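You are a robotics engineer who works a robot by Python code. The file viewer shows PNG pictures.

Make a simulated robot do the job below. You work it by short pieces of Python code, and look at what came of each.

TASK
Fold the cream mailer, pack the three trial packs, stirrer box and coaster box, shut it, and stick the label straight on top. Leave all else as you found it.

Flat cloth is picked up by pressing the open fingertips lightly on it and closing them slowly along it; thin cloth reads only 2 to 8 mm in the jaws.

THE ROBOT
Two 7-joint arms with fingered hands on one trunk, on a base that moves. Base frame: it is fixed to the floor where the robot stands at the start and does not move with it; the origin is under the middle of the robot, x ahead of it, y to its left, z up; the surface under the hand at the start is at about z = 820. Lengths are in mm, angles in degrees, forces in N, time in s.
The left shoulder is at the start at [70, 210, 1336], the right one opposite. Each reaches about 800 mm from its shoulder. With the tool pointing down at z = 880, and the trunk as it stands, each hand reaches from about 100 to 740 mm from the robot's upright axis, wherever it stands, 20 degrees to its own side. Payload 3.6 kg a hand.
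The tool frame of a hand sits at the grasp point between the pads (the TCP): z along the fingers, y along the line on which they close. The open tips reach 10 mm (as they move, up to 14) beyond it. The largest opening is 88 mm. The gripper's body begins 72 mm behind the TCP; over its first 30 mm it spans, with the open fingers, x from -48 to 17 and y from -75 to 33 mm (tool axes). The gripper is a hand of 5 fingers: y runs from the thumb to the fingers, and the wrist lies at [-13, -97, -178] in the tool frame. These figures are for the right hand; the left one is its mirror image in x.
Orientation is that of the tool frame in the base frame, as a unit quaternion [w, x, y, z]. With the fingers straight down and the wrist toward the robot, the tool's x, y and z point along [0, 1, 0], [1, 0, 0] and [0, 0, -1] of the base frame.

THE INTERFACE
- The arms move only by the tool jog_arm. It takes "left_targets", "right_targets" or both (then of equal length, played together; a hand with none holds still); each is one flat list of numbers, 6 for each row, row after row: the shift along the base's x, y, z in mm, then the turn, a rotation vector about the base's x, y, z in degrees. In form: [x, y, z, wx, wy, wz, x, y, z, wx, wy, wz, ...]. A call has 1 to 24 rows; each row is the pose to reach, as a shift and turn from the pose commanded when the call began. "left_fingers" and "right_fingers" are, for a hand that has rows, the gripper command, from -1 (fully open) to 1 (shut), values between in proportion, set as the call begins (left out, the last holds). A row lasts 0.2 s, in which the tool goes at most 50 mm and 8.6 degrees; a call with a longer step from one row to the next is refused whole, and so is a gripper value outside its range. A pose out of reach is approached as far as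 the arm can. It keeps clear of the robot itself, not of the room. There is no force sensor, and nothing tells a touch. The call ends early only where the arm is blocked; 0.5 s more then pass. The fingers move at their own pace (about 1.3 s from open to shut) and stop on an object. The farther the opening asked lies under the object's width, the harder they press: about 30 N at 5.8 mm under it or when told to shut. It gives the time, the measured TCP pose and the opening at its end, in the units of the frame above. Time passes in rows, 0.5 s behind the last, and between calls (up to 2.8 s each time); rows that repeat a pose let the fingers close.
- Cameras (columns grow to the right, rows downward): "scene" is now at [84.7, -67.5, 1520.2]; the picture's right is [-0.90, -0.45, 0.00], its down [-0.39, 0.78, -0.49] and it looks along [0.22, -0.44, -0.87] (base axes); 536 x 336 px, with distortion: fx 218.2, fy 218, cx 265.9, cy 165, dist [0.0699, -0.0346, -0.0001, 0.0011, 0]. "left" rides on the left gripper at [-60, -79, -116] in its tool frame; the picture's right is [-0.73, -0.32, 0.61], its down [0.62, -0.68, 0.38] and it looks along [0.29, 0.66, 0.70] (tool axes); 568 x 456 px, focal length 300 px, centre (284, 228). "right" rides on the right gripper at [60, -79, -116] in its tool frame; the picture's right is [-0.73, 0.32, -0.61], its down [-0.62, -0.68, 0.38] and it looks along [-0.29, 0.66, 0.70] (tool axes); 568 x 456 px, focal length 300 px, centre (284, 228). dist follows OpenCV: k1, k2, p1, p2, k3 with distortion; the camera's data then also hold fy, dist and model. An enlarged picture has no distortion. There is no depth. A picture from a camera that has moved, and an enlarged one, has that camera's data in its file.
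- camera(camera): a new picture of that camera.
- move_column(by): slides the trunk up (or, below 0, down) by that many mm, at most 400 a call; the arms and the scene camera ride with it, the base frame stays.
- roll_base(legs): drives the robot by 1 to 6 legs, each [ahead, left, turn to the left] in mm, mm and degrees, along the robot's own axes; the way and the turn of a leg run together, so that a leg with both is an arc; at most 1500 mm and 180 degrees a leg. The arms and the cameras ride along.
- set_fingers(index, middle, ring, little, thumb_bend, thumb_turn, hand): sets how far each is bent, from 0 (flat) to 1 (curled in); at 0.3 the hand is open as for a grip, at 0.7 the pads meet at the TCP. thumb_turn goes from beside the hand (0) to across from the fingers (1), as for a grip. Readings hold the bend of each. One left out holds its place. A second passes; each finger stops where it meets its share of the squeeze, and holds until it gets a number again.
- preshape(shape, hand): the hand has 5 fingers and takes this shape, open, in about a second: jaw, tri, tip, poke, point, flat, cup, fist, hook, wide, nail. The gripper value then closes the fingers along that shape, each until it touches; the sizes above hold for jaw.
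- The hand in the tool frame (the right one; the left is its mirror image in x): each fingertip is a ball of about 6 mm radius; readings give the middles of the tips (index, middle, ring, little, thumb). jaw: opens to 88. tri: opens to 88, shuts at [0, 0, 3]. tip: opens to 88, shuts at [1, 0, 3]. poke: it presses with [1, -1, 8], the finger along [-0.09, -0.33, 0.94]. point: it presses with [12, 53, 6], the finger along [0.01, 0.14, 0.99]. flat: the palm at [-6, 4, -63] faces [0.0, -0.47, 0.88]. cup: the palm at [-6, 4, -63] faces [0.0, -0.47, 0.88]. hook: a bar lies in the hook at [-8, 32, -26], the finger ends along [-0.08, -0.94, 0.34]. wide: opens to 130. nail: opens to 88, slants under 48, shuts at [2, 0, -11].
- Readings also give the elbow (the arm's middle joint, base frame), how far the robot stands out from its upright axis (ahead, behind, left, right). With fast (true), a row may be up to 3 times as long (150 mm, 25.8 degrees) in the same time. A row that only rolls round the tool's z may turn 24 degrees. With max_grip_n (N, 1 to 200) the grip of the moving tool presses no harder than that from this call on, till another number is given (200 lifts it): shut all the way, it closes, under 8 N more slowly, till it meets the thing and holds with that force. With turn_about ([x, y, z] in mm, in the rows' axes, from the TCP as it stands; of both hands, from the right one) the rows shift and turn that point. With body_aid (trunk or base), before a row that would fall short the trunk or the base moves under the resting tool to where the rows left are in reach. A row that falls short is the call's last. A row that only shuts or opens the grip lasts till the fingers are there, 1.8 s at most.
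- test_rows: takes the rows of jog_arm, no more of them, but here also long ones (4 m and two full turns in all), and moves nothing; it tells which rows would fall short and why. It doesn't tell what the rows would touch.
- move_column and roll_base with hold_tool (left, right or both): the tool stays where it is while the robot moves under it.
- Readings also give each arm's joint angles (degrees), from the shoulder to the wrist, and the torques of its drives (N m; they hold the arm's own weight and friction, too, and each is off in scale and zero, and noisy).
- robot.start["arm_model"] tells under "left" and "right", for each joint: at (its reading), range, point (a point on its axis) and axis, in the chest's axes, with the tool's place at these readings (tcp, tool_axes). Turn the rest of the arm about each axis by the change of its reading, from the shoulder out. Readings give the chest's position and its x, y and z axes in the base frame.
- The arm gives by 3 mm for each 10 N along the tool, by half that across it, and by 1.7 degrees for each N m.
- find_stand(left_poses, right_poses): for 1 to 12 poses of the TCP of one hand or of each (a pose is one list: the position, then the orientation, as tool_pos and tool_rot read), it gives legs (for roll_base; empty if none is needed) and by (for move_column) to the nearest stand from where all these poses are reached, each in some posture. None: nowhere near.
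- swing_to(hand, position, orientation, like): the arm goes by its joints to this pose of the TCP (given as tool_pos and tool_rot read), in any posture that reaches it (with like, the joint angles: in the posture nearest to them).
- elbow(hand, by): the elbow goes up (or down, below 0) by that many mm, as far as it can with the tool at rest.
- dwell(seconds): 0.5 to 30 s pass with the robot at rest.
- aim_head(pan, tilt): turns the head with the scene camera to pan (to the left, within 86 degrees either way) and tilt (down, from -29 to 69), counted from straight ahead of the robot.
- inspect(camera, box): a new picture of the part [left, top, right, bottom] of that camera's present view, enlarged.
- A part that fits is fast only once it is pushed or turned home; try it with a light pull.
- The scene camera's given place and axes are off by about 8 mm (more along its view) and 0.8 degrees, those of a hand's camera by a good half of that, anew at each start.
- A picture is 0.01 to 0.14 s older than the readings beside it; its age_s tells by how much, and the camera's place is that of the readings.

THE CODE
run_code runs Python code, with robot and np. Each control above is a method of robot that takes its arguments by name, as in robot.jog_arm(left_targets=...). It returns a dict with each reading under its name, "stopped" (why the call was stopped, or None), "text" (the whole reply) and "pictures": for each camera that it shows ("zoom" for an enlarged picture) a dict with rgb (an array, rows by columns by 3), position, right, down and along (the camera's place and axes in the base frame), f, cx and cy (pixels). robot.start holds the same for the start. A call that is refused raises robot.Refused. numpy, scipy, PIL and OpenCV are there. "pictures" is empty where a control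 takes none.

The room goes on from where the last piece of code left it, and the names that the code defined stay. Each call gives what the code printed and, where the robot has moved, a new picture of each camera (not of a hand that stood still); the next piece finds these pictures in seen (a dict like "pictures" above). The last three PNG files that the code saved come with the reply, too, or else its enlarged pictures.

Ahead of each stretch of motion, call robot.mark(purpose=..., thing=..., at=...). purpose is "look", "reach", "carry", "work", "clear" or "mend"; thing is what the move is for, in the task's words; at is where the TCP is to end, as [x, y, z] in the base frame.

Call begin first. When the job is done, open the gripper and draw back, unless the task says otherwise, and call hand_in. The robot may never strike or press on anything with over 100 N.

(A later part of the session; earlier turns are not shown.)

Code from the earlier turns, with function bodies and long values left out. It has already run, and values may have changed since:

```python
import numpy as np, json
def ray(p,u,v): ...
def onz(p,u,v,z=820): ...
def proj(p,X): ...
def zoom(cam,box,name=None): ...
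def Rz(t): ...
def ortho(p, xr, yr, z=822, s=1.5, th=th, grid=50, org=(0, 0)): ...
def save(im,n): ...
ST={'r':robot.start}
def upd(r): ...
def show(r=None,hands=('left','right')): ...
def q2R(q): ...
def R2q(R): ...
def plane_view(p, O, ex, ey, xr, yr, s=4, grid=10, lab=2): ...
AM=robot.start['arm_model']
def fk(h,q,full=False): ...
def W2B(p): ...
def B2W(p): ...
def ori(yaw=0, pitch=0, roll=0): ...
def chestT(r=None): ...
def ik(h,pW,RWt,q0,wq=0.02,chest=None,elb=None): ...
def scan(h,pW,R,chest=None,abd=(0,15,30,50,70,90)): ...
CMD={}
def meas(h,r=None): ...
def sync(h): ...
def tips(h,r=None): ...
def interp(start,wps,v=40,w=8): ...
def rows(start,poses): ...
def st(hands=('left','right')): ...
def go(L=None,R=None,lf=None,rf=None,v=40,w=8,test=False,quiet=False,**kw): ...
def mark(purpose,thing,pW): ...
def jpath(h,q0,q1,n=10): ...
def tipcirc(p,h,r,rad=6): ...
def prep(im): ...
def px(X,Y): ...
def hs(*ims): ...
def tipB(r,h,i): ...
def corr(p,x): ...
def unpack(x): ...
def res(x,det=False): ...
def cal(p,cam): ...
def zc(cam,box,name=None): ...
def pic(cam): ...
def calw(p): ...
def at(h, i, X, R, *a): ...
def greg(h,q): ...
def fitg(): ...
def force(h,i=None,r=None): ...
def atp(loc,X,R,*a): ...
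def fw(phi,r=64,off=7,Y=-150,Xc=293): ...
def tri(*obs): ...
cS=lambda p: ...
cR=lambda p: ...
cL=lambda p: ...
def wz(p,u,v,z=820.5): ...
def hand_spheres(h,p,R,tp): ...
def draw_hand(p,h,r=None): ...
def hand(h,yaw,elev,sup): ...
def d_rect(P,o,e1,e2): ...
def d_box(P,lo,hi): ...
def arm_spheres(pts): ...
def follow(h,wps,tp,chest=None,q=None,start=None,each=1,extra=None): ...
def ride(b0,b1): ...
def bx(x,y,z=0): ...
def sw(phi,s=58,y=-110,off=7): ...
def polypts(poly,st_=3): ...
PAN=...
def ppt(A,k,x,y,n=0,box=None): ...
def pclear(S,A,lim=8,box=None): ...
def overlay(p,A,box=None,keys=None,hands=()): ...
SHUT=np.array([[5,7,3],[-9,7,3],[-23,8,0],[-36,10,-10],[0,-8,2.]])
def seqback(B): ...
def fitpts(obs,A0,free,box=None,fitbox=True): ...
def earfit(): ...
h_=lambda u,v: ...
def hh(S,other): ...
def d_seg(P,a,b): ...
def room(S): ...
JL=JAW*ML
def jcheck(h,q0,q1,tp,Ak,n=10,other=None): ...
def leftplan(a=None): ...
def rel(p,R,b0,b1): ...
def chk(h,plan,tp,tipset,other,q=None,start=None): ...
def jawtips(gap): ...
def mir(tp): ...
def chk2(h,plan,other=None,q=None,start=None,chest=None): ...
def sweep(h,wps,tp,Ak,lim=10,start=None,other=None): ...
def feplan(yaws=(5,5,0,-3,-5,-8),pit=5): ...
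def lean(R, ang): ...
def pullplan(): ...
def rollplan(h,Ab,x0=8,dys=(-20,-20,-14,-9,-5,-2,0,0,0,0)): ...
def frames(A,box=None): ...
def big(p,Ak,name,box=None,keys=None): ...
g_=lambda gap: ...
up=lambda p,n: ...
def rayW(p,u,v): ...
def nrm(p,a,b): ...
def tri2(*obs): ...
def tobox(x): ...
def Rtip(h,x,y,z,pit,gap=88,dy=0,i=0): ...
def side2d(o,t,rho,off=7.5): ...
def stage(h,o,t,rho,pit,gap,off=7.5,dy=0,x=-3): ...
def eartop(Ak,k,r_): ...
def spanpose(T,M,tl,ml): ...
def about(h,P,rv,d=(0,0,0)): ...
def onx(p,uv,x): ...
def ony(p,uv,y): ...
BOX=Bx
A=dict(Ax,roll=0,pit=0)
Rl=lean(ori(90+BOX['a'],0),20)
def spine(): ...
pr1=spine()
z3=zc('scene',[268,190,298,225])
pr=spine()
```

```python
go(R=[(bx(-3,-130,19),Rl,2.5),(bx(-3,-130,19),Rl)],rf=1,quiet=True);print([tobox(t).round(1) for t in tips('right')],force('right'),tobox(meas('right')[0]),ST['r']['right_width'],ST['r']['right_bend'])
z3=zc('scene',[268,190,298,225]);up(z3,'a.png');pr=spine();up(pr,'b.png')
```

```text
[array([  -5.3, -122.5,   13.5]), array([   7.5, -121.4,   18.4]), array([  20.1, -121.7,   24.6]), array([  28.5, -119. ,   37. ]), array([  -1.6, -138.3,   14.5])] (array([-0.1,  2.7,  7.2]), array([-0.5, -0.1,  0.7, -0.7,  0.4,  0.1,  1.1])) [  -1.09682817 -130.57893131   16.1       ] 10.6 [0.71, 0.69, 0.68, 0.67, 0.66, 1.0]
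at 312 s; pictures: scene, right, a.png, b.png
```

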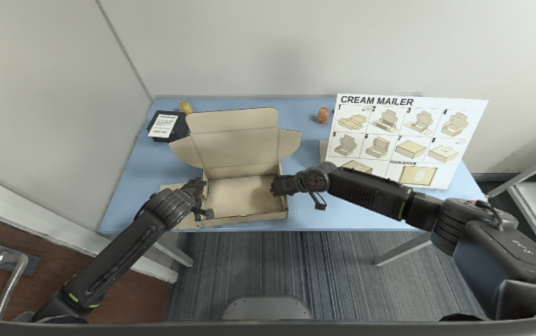

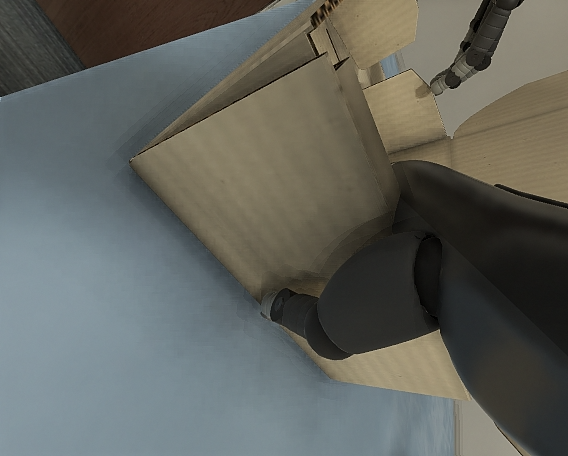

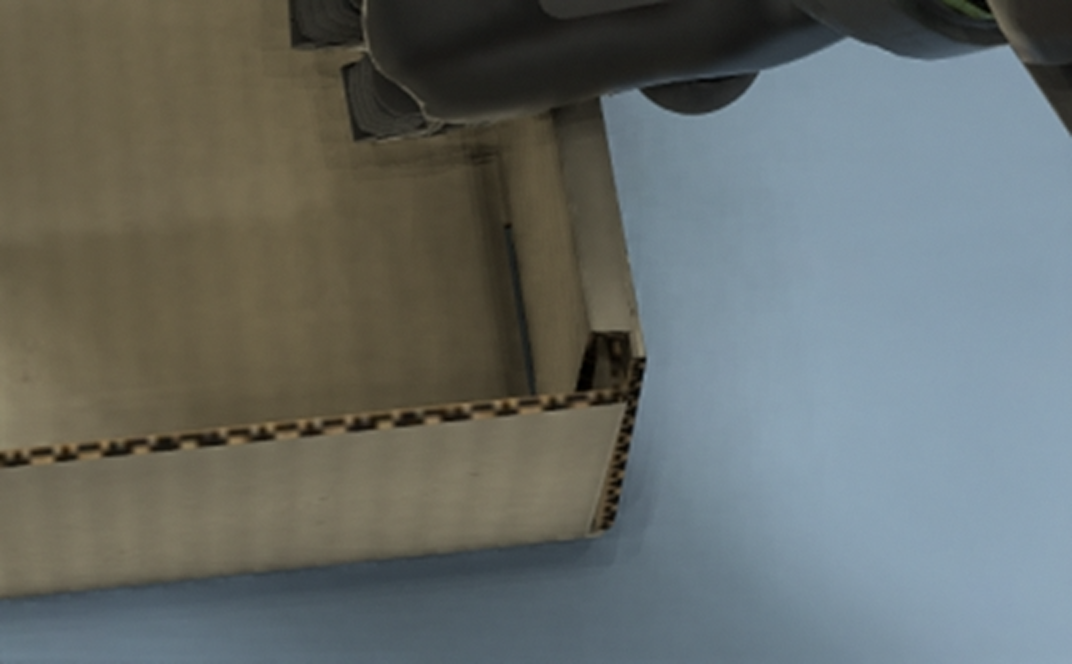

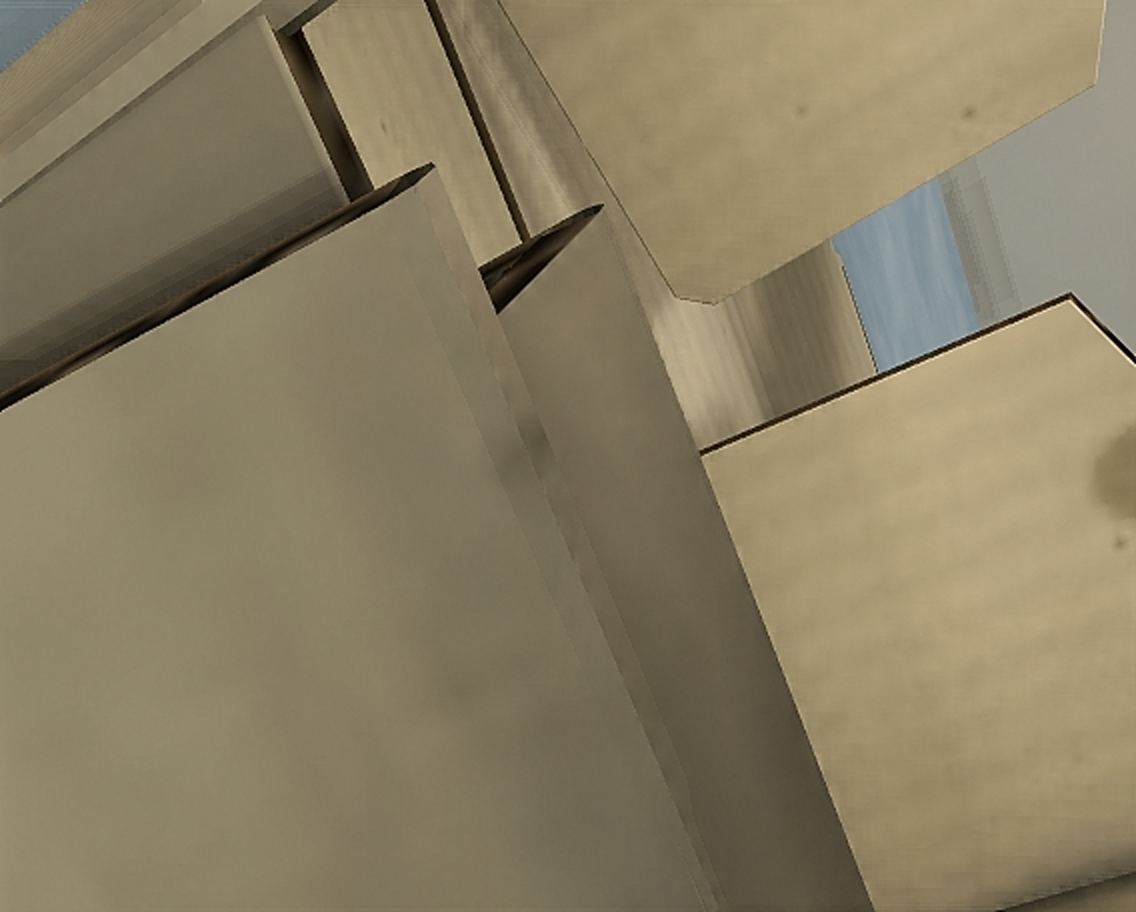

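```python
import inspect as _i
print(BOX, A)
st()
```

```text
{'c': array([ 337.92657955, -133.09984676]), 'a': 5.184523640274099} {'front': 85.16980974290645, 'feL': 85.32006016962421, 'feR': 94, 'beR': 88, 'back': 88.13685147411479, 'outR': 88, 'inR': 52, 'outL': 0.8078090291199623, 'beL': 86.55447906754603, 'lid': 2.3538188677183363, 'spR': 52, 'roll': 0, 'pit': 0}
t 312.1 stopped None
left W [282.6 -11.6 892.2] off [-0.6 -0.5  1.9] [ 0.1 -0.6 -0.2] w 114.7 fingers q [ -3  35 -29 118   6 -69  43] elb [ -48.  170. 1077.]
right W [ 348.6 -263.2  838.4] off [ 1.9 -0.4 -2.9] [-1.2  0.6 -0.5] w 10.6 jaw q [ 41  33 -78  82  72 -33 -64] elb [ 126. -557. 1131.]
at 312 s; pictures: none, as the robot has not moved
```

```python
p=pic('scene'); up(p,'a.png')
z=zc('scene',[255,165,315,235]); save(z['rgb'],'b.png')
pr=pic('right'); up(pr,'c.png')
print(tobox(meas('right')[0]), [tobox(t).round(1) for t in tips('right')])
print(force('right'))
```

```text
[  -1.09682817 -130.57893131   16.1       ] [array([  -5.3, -122.5,   13.5]), array([   7.5, -121.4,   18.4]), array([  20.1, -121.7,   24.6]), array([  28.5, -119. ,   37. ]), array([  -1.6, -138.3,   14.5])]
(array([-0.1,  2.7,  7.2]), array([-0.5, -0.1,  0.7, -0.7,  0.4,  0.1,  1.1]))
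at 312 s; pictures: a.png, b.png, c.png
```

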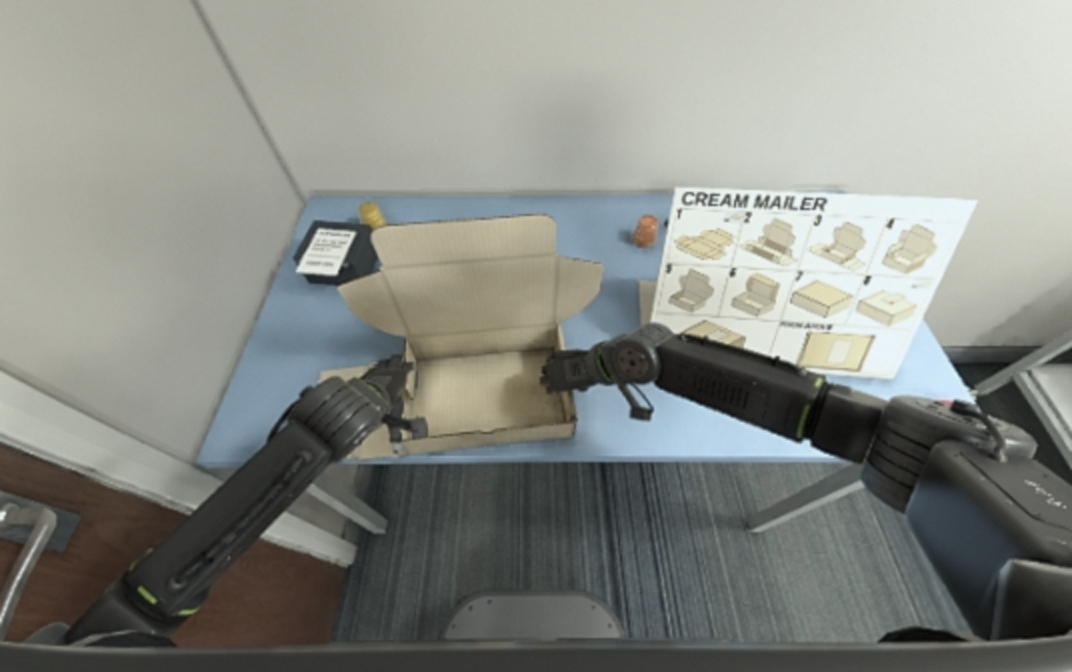

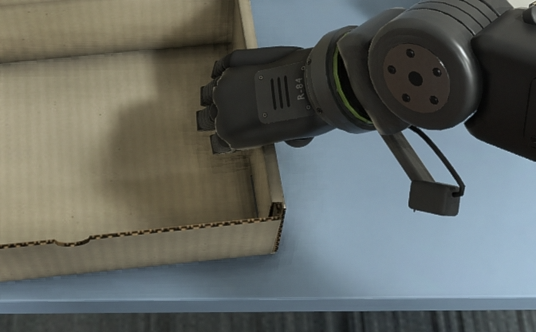

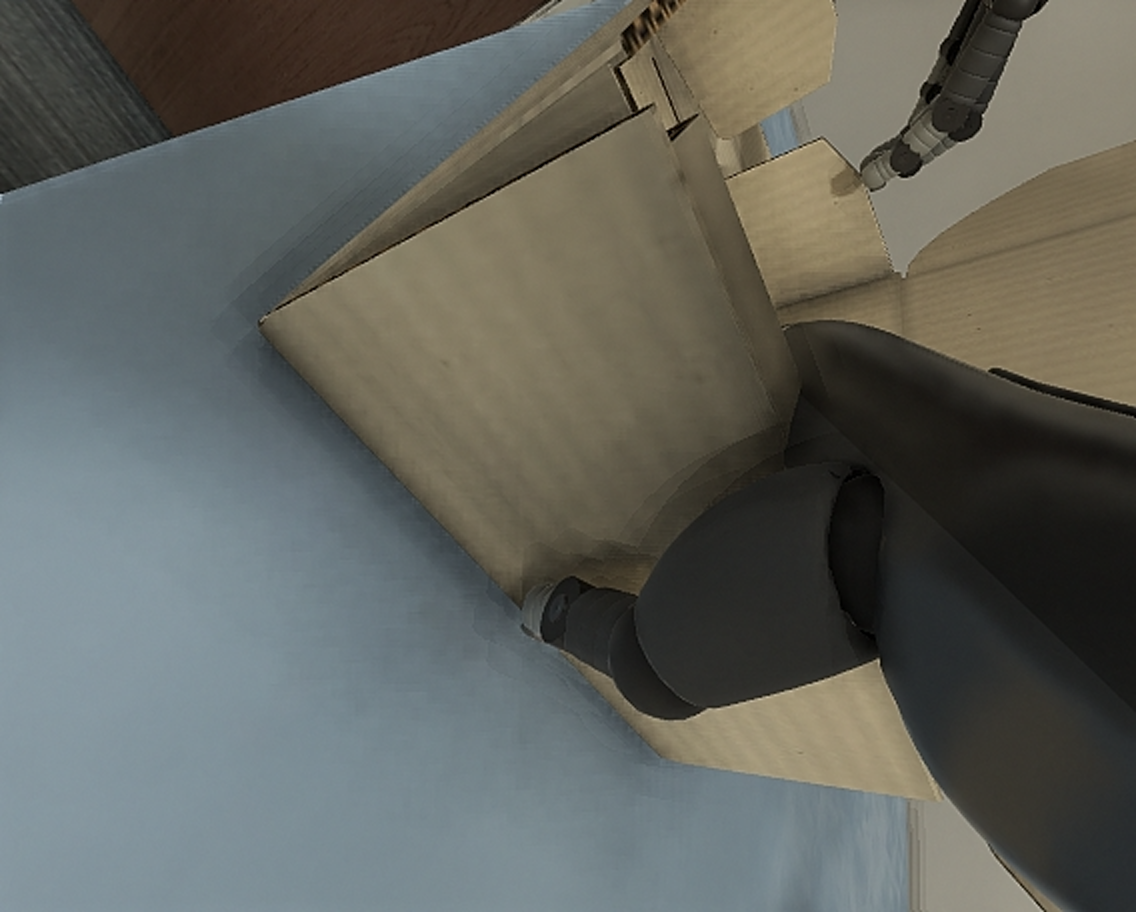

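```python
Rl=lean(ori(90+BOX['a'],0),20)
mark('work','cream mailer: right side wall tabs',bx(-3,-131,6))
go(R=[(bx(-3,-131,6),Rl,8)])
print(tobox(meas('right')[0]), [tobox(t).round(1) for t in tips('right')])
print(force('right'))
z=zc('scene',[268,190,298,225]); save(z['rgb'],'b.png'); save(spine()['rgb'],'c.png')
```

```text
t 313.2 stopped None
left W [281.7 -11.1 891.6] off [-1.5  0.   1.3] [ 0.  -0.8 -0.2] w 114.7 fingers q [ -3  35 -29 117   6 -68  43] elb [ -45.  170. 1073.]
right W [ 349.3 -263.4  836.6] off [2.6 0.4 8.3] [-1.2  0.8 -0.8] w 9.5 jaw q [ 41  32 -78  81  74 -33 -65] elb [ 129. -556. 1131.]
[  -0.41697304 -130.81934139   14.3       ] [array([  -4.6, -122.7,   11.7]), array([   8.2, -121.7,   16.5]), array([  20.9, -122. ,   22.7]), array([  29.3, -119.3,   35.1]), array([  -1. , -138.5,   12.7])]
(array([  2.9,   3.5, -17. ]), array([ 1. , -2.3,  1.2, -2. ,  0.2, -0.6,  3.5]))
at 313 s; pictures: scene, b.png, c.png
```

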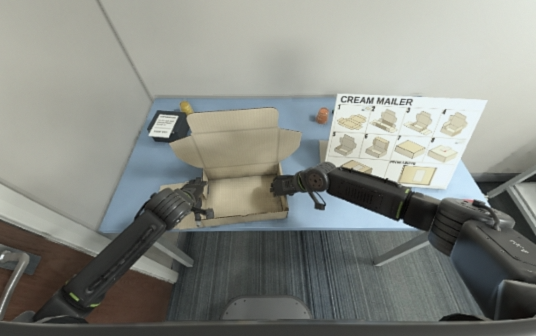

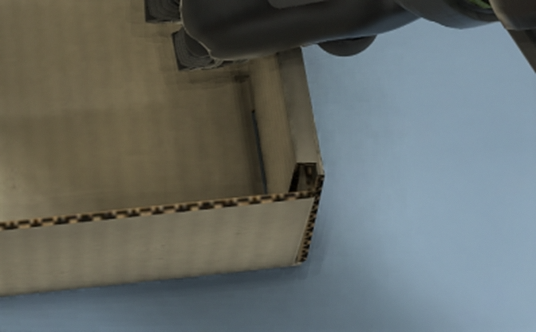

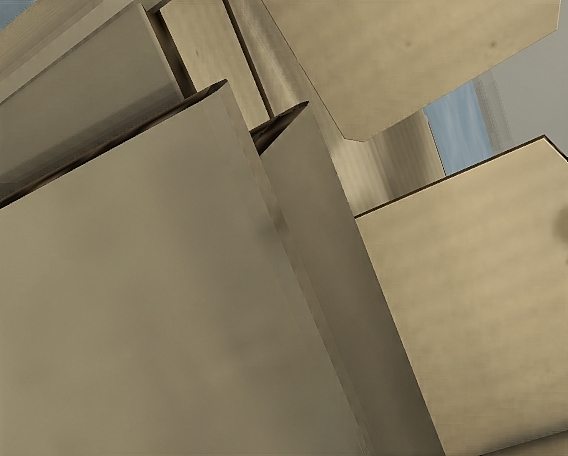

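```python
go(R=[(bx(-3,-131,6),Rl,8)],rf=g_(26))
print(tobox(meas('right')[0]), [tobox(t).round(1) for t in tips('right')])
print(force('right'))
z=zc('scene',[268,190,298,225]); save(z['rgb'],'b.png'); save(spine()['rgb'],'c.png')
```

```text
t 314.7 stopped None
left W [280.7 -12.  893. ] off [-2.4 -0.9  2.7] [ 0.  -0.8 -0.2] w 114.7 fingers q [ -3  35 -29 117   6 -69  43] elb [ -45.  170. 1073.]
right W [ 348.6 -261.6  835.2] off [1.8 2.3 6.9] [-0.1  1.  -0.2] w 26.5 jaw q [ 40  32 -77  80  76 -32 -68] elb [ 126. -554. 1130.]
[  -1.00504942 -128.90514021   12.9       ] [array([  -5.3, -110.6,    8.2]), array([   9.2, -109.9,   12.8]), array([  21.2, -109.6,   20. ]), array([  28.3, -107.7,   33.7]), array([ 1.000e-01, -1.492e+02,  1.200e+01])]
(array([  1.6,  -2.7, -11.7]), array([-0.2, -0.4,  0.9, -1.9,  1.4,  0.2,  1.9]))
at 315 s; pictures: scene, right, b.png, c.png
```

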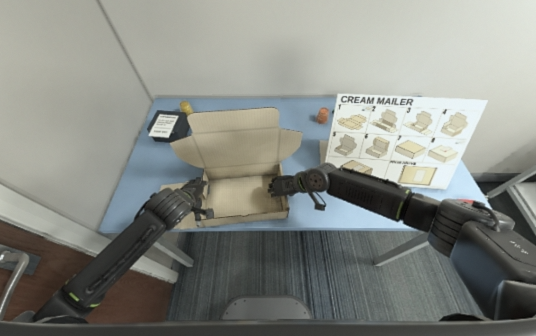

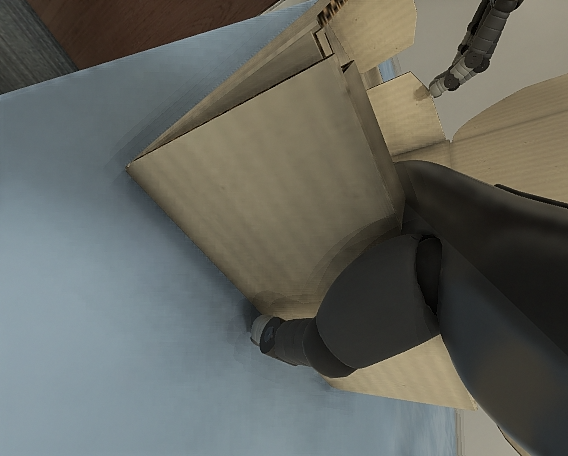

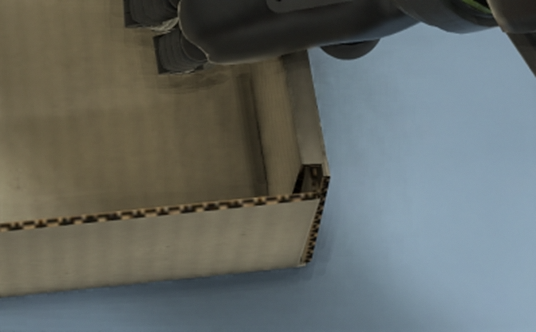

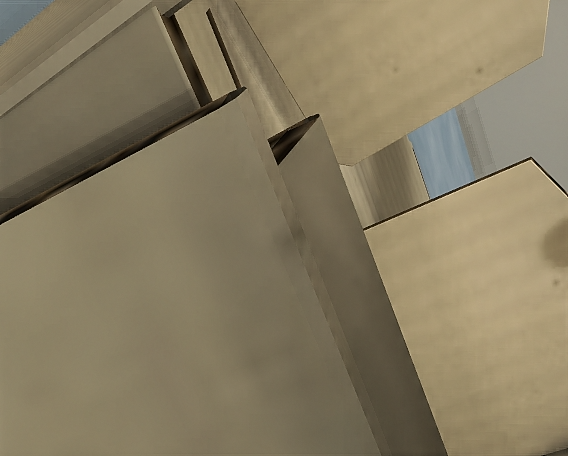

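```python
mark('clear','cream mailer: right side wall',bx(-3,-130,28))
go(R=[(bx(-3,-130,28),Rl,12)])
print(tobox(meas('right')[0]), [tobox(t).round(1) for t in tips('right')])
print(force('right'))
z=zc('scene',[268,190,298,225]); save(z['rgb'],'b.png'); save(spine()['rgb'],'c.png')
```

```text
t 315.5 stopped None
left W [281.5 -11.9 892.7] off [-1.7 -0.8  2.4] [ 0.  -0.8 -0.2] w 114.7 fingers q [ -3  35 -29 117   6 -69  43] elb [ -43.  172. 1074.]
right W [ 348.6 -260.8  849.4] off [ 1.9  2.  -0.9] [ 0.   0.3 -0.1] w 26.5 jaw q [ 41  34 -77  84  74 -33 -64] elb [ 124. -562. 1135.]
[  -0.88613417 -128.1529041    27.1       ] [array([  -5.2, -109.8,   22.4]), array([   9.2, -109.2,   27.1]), array([  21.2, -108.8,   34.5]), array([  28.1, -106.9,   48.2]), array([   0.2, -148.5,   26.2])]
(array([-1.3, -2.4,  6.2]), array([-0.6,  0.6,  0. ,  0.3,  0.1,  0.2, -0.5]))
at 316 s; pictures: scene, right, b.png, c.png
```

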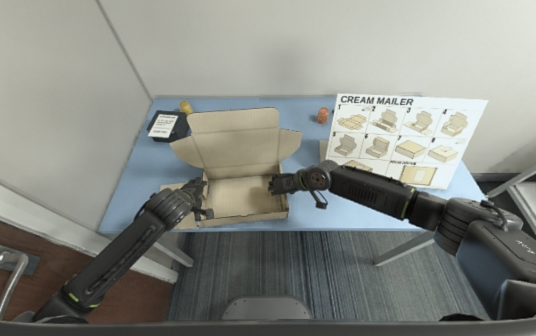

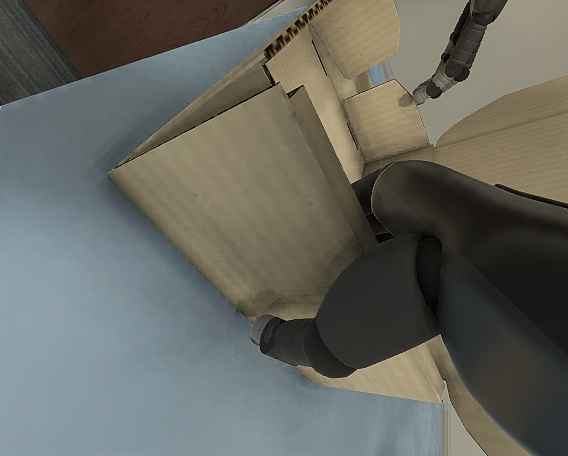

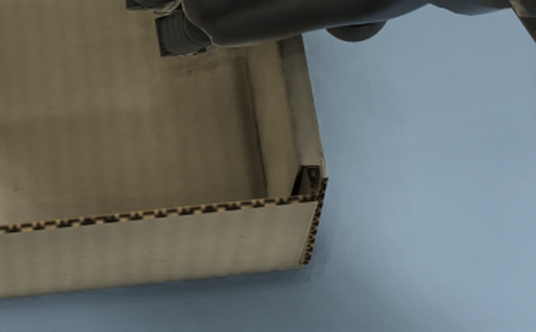

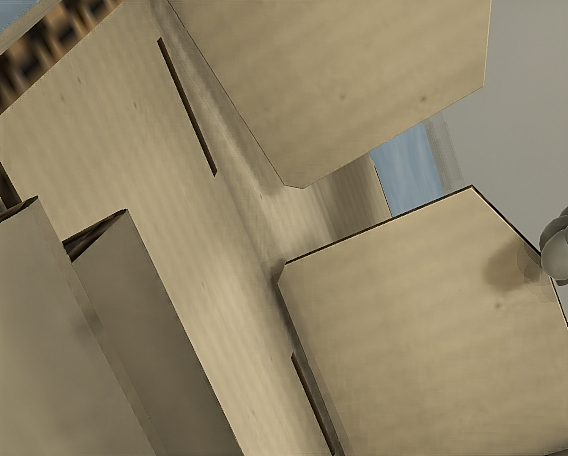

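```python
for k in PAN: print(k,PAN[k])
print({h:AM[h]['range'] for h in AM})
print(ST['r']['left_fingertips'], [tobox(t).round(1) for t in tips('left')])
z=zc('scene',[150,160,240,245]); save(z['rgb'],'b.png')
pl=pic('left'); big(pl,A,'c.png')
```

```text
base (None, None, None, [(-87.5, -131.5), (87.5, -131.5), (87.5, 131.5), (-87.5, 131.5)])
front ('base', (-87.5, 0), (0, 1), [(-164.5, -130), (-87.5, -130), (-87.5, 130), (-164.5, 130)])
back ('base', (87.5, 0), (0, -1), [(164.5, -130), (87.5, -130), (87.5, 130), (164.5, 130)])
lid ('back', (164.5, 0), (0, -1), [(164.5, -123), (333, -123), (333, 123), (164.5, 123)])
tuck ('lid', (333, 0), (0, -1), [(333, -118), (392, -118), (400, -113), (405, -102), (405, 102), (400, 113), (392, 118), (333, 118)])
feL ('front', (0, 130), (1, 0), [(-89, 130), (-89, 211), (-146, 211), (-158, 187), (-161, 130)])
beL ('back', (0, 130), (1, 0), [(89, 130), (89, 211), (146, 211), (158, 187), (161, 130)])
wingL ('lid', (0, 123), (1, 0), [(167, 123), (172, 140), (181, 153), (194, 166), (214, 179), (240, 191), (302, 191), (325, 123)])
outL ('base', (0, 131.5), (1, 0), [(-87, 131.5), (87, 131.5), (87, 212), (-87, 212)])
spL ('outL', (0, 212), (1, 0), [(-83, 212), (83, 212), (83, 218), (-83, 218)])
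inL ('spL', (0, 218), (1, 0), [(-83, 218), (83, 218), (81, 294), (-81, 294)])
feR ('front', (0, -130), (-1, 0), [(-89, -130), (-89, -211), (-146, -211), (-158, -187), (-161, -130)])
beR ('back', (0, -130), (-1, 0), [(89, -130), (89, -211), (146, -211), (158, -187), (161, -130)])
wingR ('lid', (0, -123), (-1, 0), [(167, -123), (172, -140), (181, -153), (194, -166), (214, -179), (240, -191), (302, -191), (325, -123)])
outR ('base', (0, -131.5), (-1, 0), [(-87, -131.5), (87, -131.5), (87, -212), (-87, -212)])
spR ('outR', (0, -212), (-1, 0), [(-83, -212), (83, -212), (83, -218), (-83, -218)])
inR ('spR', (0, -218), (-1, 0), [(-83, -218), (83, -218), (81, -294), (-81, -294)])
{'left': [[-66.0, 170.0], [-23.0, 147.0], [-147.0, 147.0], [2.0, 144.0], [-164.0, 164.0], [-81.0, 81.0], [-172.0, 172.0]], 'right': [[-66.0, 170.0], [-23.0, 147.0], [-147.0, 147.0], [2.0, 144.0], [-164.0, 164.0], [-81.0, 81.0], [-172.0, 172.0]]}
[[-5.4, 70.0, -12.9], [9.5, 71.3, -10.8], [22.7, 71.9, -13.7], [37.7, 64.6, -32.1], [-1.1, -58.7, -1.9]] [array([ 24.7, 115.3,  79.9]), array([ 27. , 130. ,  77.6]), array([ 28.8, 143.2,  80.4]), array([ 23.5, 158.7,  99. ]), array([-103.7,  129.1,   75.2])]
at 316 s; pictures: b.png, c.png
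```

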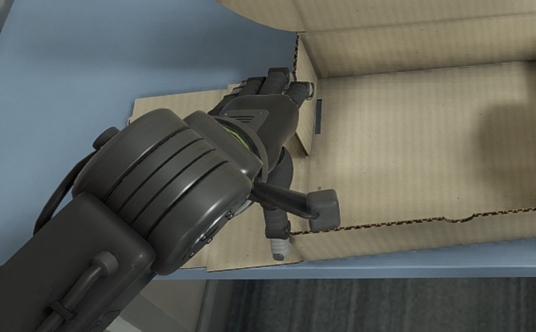

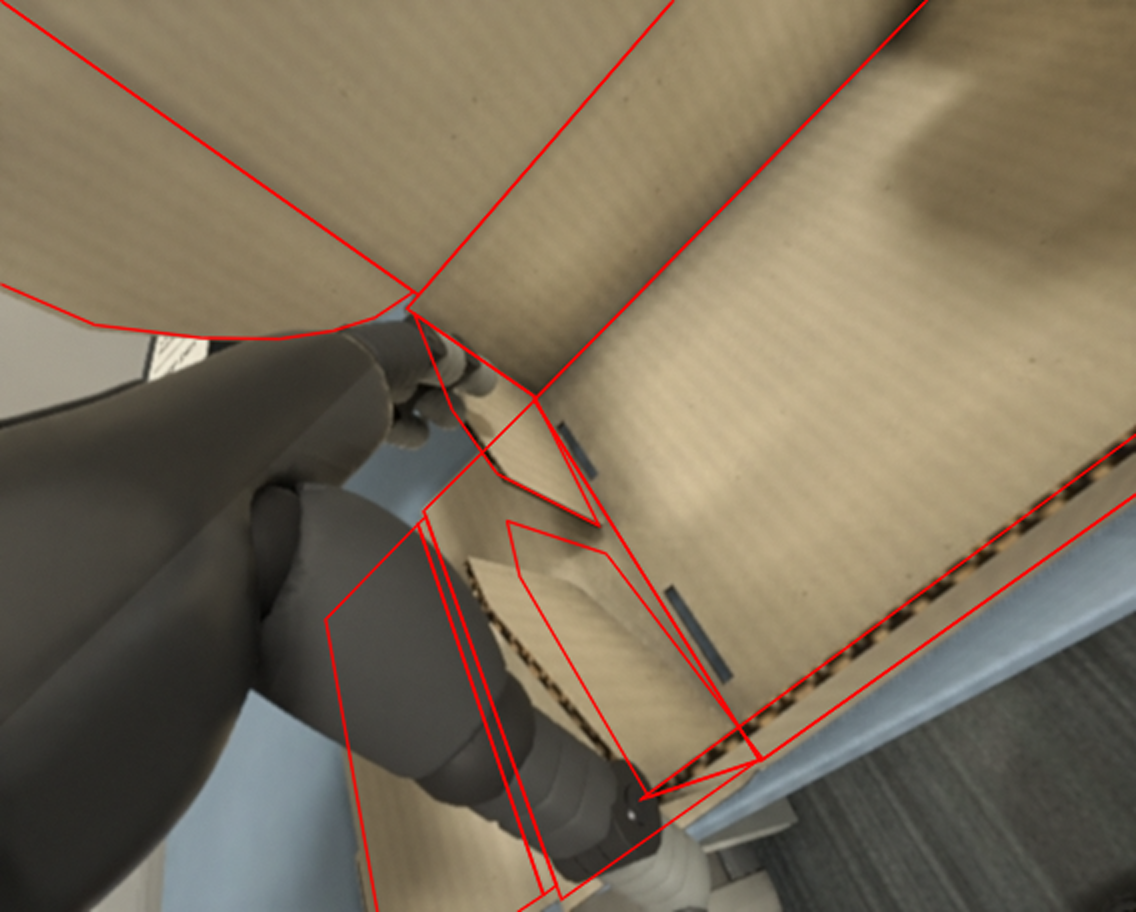

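```python
A.update(feL=72,outR=90,spR=80,inR=97,feR=90,beR=90)
BOX0=dict(BOX); A0=dict(A)
SL=mir(SHUT)
def simleft(c,a):
    global BOX
    BOX['c']=np.array(c,float);BOX['a']=a
    A3=dict(A,feL=86,front=85,back=85,beL=86)
    g=[]
    for ph,x,off in((0,-110,14),(0,-74,13),(10,-70,7),(25,-66,7),(45,-58,8),(65,-55,8),(88,-55,7)):
        Ak=dict(A3,outL=ph);g.append((ppt(Ak,'inL',x,271,-off),hand('left',-12+a*.5,35 if ph==0 else 31,95),Ak,0))
    q,w=chk('left',g,JL,JL,None)
    print('roll')
    pl=rollplan('left',dict(A3,outL=38),x0=-4)
    q=chk2('left',pl,q=q,start=w[-1])
    print('press');follow('left',[(bx(-3,131,13),lean(ori(a-90,0),20))],SL,q=q,start=pl[-1][:2])
    BOX.update(BOX0)
for c,a in (((325,-245),9),((335,-200),14)):
    print('==',c,a);simleft(c,a)
```

```text
== (325, -245) 9
0 [143. -29. 824.] [-46   8  -4 105  16  -3  82] e0 elb [-256.   49. 1104.] {} ({}, '')
1 [178. -23. 825.] [-41   8  -3 104  16  -8  83] e0 elb [-233.   51. 1087.] {'table': 16} ({'inL': (-4, 'ix_d')}, '')
2 [181. -23. 853.] [-43   9  -3 108  16  -6  83] e0 elb [-242.   55. 1094.] {'table': 19} ({'inL': (-6, 'ix_d')}, '')
3 [187. -32. 889.] [-45   6  -2 117  15 -12  83] e0 elb [-253.   42. 1100.] {'table': 35} ({'inL': (-1, 'ix_d')}, '')
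4 [198. -55. 929.] [-46   1  -3 125  10 -21  81] e0 elb [-256.   12. 1101.] {} ({'inL': (1, 'ix_t')}, '')
5 [207. -93. 959.] [-46  -7  -7 130   4 -27  79] e0 elb [-254.  -32. 1103.] {} ({'inL': (1, 'ix_t')}, '')
6 [ 216. -146.  975.] [-46 -17 -13 130  -5 -28  76] e0 elb [-247.  -89. 1114.] {} ({'inL': (0, 'ix_t')}, '')
roll
0 0 [261.  66. 883.] [  0  61 -39  86 -27  40  61] e0 elb [ -35.  269. 1172.] {'table': 30, 'wall': -2, 'handle': 7} ({}, '')
1 0 [266.  40. 889.] [  1  61 -41  90 -29  35  64] e0 elb [ -31.  267. 1170.] {'table': 36, 'wall': 0, 'handle': 26} ({'inL': (-4, 'li_t')}, '')
2 0 [277.  -2. 923.] [  8  60 -44  94 -32  37  69] e0 elb [ -13.  263. 1168.] {'wall': 4} ({'inL': (-1, 'ri_t')}, '')
3 0 [290. -56. 938.] [ 14  54 -48  93 -36  39  72] e0 elb [  11.  244. 1149.] {'wall': 23} ({'inL': (-1, 'ri_t')}, '')
4 0 [ 301. -109.  926.] [ 21  46 -55  89 -41  38  76] e0 elb [  41.  214. 1128.] {} ({'inL': (-1, 'mi_t')}, '')
5 0 [ 305. -124.  911.] [ 28  44 -62  87 -49  37  83] e0 elb [  66.  204. 1132.] {} ({'inL': (-1, 'mi_t')}, '')
6 0 [ 308. -132.  894.] [ 35  43 -71  86 -58  34  94] e0 elb [  91.  197. 1142.] {} ({'inL': (0, 'mi_t')}, '')
7 0 [ 308. -134.  873.] [ 43  41 -81  87 -73  30 111] e0 elb [ 116.  189. 1155.] {'table': 35} ({'inL': (0, 'mi_t')}, '')
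8 0 [ 307. -126.  856.] [ 47  40 -87  86 -85  30 125] e0 elb [ 131.  181. 1164.] {'table': 25} ({'outL': (6, 'th_t'), 'spL': (6, 'thenar'), 'inL': (0, 'ix_t')}, '')
9 0 [ 306. -116.  850.] [ 48  40 -89  86 -89  31 129] e0 elb [ 133.  182. 1167.] {'table': 21} ({'feL': (4, 'mi_t'), 'beL': (4, 'ix_t'), 'outL': (4, 'th_t'), 'spL': (4, 'li_p'), 'inL': (-1, 'ix_t')}, '')
press
0 [ 302. -116.  835.] [  32   41  -77   96 -139   28  153] e0 elb [  82.  188. 1128.] {'table': 4} 
== (335, -200) 14
0 [133.   1. 824.] [-48  10  -2 105  18  -1  83] e0 elb [-262.   61. 1112.] {} ({}, '')
1 [168.   9. 825.] [-43  11  -1 104  19  -6  84] e0 elb [-241.   66. 1096.] {'table': 28} ({'inL': (-4, 'ix_d')}, '')
2 [171.  10. 853.] [-45  11   0 108  19  -4  84] e0 elb [-250.   69. 1104.] {'table': 29} ({'inL': (-7, 'ix_d')}, '')
3 [177.   2. 889.] [-48   9   1 117  18 -10  84] e0 elb [-261.   57. 1110.] {'table': 44} ({'inL': (-1, 'ix_d')}, '')
4 [191. -21. 929.] [-48   4   1 126  14 -19  83] e0 elb [-264.   28. 1109.] {} ({'inL': (1, 'ix_t')}, '')
5 [203. -57. 959.] [-47  -4  -2 131   7 -26  81] e0 elb [-260.  -15. 1106.] {} ({'inL': (1, 'ix_t')}, '')
6 [ 216. -110.  975.] [-46 -14  -9 132  -2 -29  78] e0 elb [-249.  -72. 1109.] {} ({'inL': (0, 'ix_t')}, '')
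roll
0 0 [244. 105. 883.] [-12  62 -27  86 -24  41  58] e0 elb [ -63.  274. 1179.] {'table': 32, 'wall': -7, 'handle': -13} ({}, '')
1 0 [251.  79. 889.] [-10  62 -29  90 -26  36  61] e0 elb [ -60.  273. 1177.] {'table': 37, 'wall': -6, 'handle': 3} ({'inL': (-4, 'li_t')}, '')
2 0 [266.  38. 923.] [ -4  62 -33  94 -29  38  65] e0 elb [ -42.  272. 1176.] {'wall': -5, 'handle': 28} ({'inL': (-1, 'ri_t')}, '')
3 0 [283. -14. 938.] [  5  57 -39  94 -33  39  70] e0 elb [ -19.  255. 1156.] {'wall': 12} ({'inL': (-1, 'ri_t')}, '')
4 0 [299. -67. 926.] [ 13  50 -46  90 -40  39  74] e0 elb [  13.  229. 1132.] {'wall': 38} ({'inL': (-1, 'mi_t')}, '')
5 0 [305. -81. 911.] [ 21  48 -54  89 -48  37  82] e0 elb [  38.  222. 1135.] {} ({'inL': (-1, 'mi_t')}, '')
6 0 [308. -89. 894.] [ 28  47 -63  88 -59  34  93] e0 elb [  62.  217. 1143.] {} ({'inL': (0, 'mi_t')}, '')
7 0 [309. -90. 873.] [ 36  46 -72  89 -75  31 111] e0 elb [  85.  211. 1153.] {'table': 35} ({'inL': (0, 'mi_t')}, '')
8 0 [307. -83. 856.] [ 40  45 -78  88 -88  32 125] e0 elb [  99.  206. 1158.] {'table': 25} ({'outL': (6, 'th_t'), 'spL': (6, 'thenar'), 'inL': (0, 'ix_t')}, '')
9 0 [304. -73. 850.] [ 41  46 -79  89 -91  33 128] e0 elb [ 100.  207. 1161.] {'table': 21} ({'feL': (4, 'mi_t'), 'beL': (4, 'ix_t'), 'outL': (4, 'th_t'), 'spL': (4, 'li_p'), 'inL': (-1, 'ix_t')}, '')
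press
0 [300. -74. 835.] [  25   45  -68   98 -139   29  150] e0 elb [  52.  207. 1127.] {'table': 4}
at 316 s; pictures: none, as the robot has not moved
```

```python
pl=pic('left')
Af,_=fitpts([(pl,'feL',(-146,211),h_(470,558)),(pl,'feL',(-89,211),h_(560,572))][:1],A,['feL'],fitbox=False)
A['feL']=Af['feL']
a=BOX['a']
ep=[]
for fe,off,zh,r_,yw in ((A['feL'],20,98,58,0),(A['feL'],18,52,58,0),(95,8,52,58,-3),(115,8,52,58,-6),(135,8,52,58,-10)):
    Ak=dict(A,feL=fe,back=85);ep.append((ppt(Ak,'feL',-87.5-zh,130+r_,-off),ori(a+yw,5),Ak,0))
up0=(CMD['left'][0]+[0,0,36],CMD['left'][1])
q,w=chk('left',ep,JL,JL,'right',start=up0)
print(up0[0]); sweep('left',w[:2],JL,dict(A,back=85),start=up0,other='right')
```

```text
fit {'feL': 73.7} [ 337.9 -133.1] 5.2 res [1.3]
0 [228.  28. 921.] [-22  42 -20 131  -5 -63  52] e0 elb [-119.  206. 1107.] {} ({}, (249, 'ix_t', 'ix_p'))
1 [233.  27. 875.] [-21  38 -23 122  -9 -56  53] e0 elb [-119.  190. 1095.] {} ({}, (242, 'ix_d', 'ix_p'))
2 [243.  -1. 876.] [-17  36 -27 121  -9 -57  50] e0 elb [-105.  177. 1082.] {} ({'feL': (0, 'ix_d')}, (210, 'ix_d', 'ix_p'))
3 [243. -18. 876.] [-15  35 -29 121  -9 -57  48] e0 elb [-100.  172. 1078.] {} ({'feL': (0, 'ix_d')}, (191, 'ix_d', 'ix_p'))
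4 [236. -34. 875.] [-15  35 -31 121  -9 -56  46] e0 elb [ -99.  173. 1079.] {} ({'feL': (1, 'ix_d')}, (174, 'ix_d', 'ix_p'))
[283.17755489 -11.09450991 926.33720111]
11 [233.  27. 875.] {'feL': (9, 'ix_d')} {} (242, 'ix_d', 'ix_p')
at 316 s; pictures: none, as the robot has not moved
```

```python
mark('reach','cream mailer: left front ear',w[1][0])
go(R=[(bx(-3,-131,10),Rl,10)],L=[(CMD['left'][0],None),(CMD['left'][0],None),up0],quiet=True)
upd(robot.preshape(shape='jaw',hand='left'))
go(L=w[:2],v=30)
print(force('right'))
pl=pic('left'); big(pl,dict(A,back=85),'c.png')
z=zc('scene',[150,140,310,245]); save(overlay(z,dict(A,back=85)),'b.png')
```

```text
t 319.3 stopped None
left W [232.4  26.5 877.4] off [-0.2 -0.1  2.1] [-0.2  0.2 -0.4] w 82.3 jaw q [-20  40 -24 122  -8 -56  54] elb [-114.  197. 1098.]
right W [ 348.5 -260.8  836.1] off [1.8 3.  3.8] [-0.1  0.7 -0.2] w 26.5 jaw q [ 40  32 -77  80  76 -32 -68] elb [ 126. -555. 1129.]
(array([ 1. , -2.4, -8. ]), array([-0.9,  0.9,  0.3, -0.6,  0.8,  0.7,  1.6]))
at 319 s; pictures: scene, right, left, c.png, b.png
```

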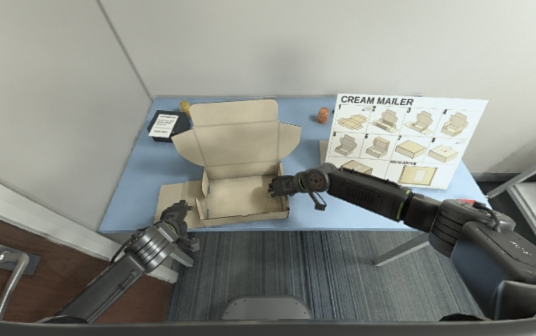

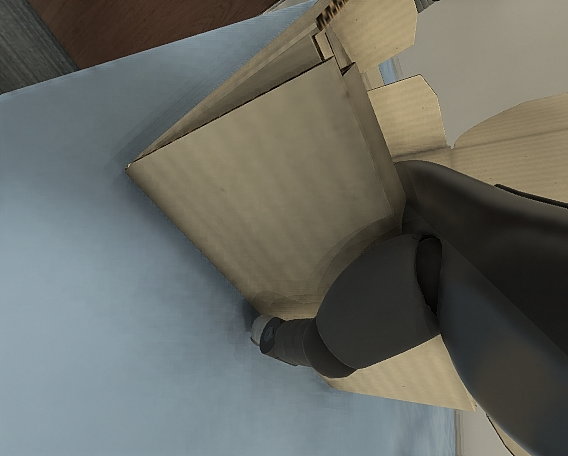

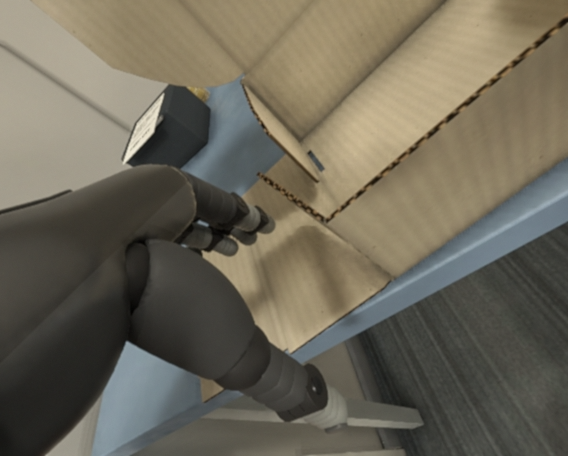

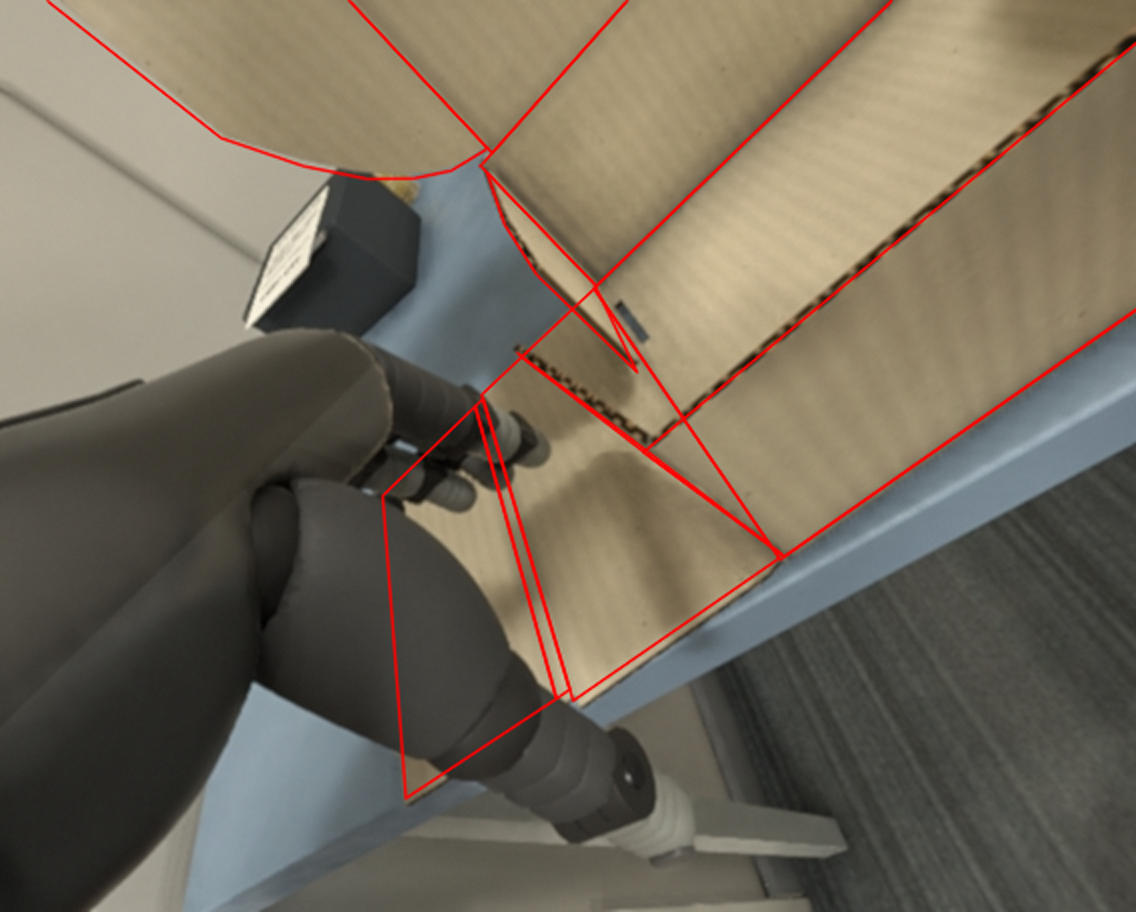

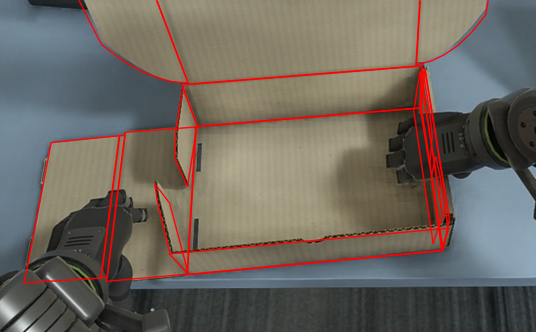

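```python
A.update(back=85,front=85)
mark('work','cream mailer: left front ear',w[4][0])
go(L=[(*x,14) for x in w[2:]],quiet=True)
pl=pic('left'); big(pl,dict(A,feL=135),'a.png')
mark('clear','cream mailer: left front ear',w[0][0])
go(L=[(w[3][0]+[0,0,6],w[3][1],25),(w[2][0]+[0,6,18],w[2][1],25),(w[0][0]+[-12,4,0],w[0][1],25)])
pl=pic('left'); big(pl,dict(A,feL=86),'c.png')
z=zc('scene',[150,140,310,245]); save(overlay(z,dict(A,feL=86)),'b.png')
```

```text
t 322.9 stopped None
left W [216.4  31.2 923.1] off [ 0.4 -1.   2. ] [-0.3  0.1 -0.3] w 86.9 jaw q [-24  45 -20 133  -5 -62  55] elb [-126.  215. 1117.]
right W [ 348.6 -260.6  836. ] off [1.8 3.2 3.7] [-0.1  0.7 -0.2] w 26.5 jaw q [ 40  32 -77  80  76 -32 -68] elb [ 126. -555. 1129.]
at 323 s; pictures: scene, left, a.png, c.png, b.png
```

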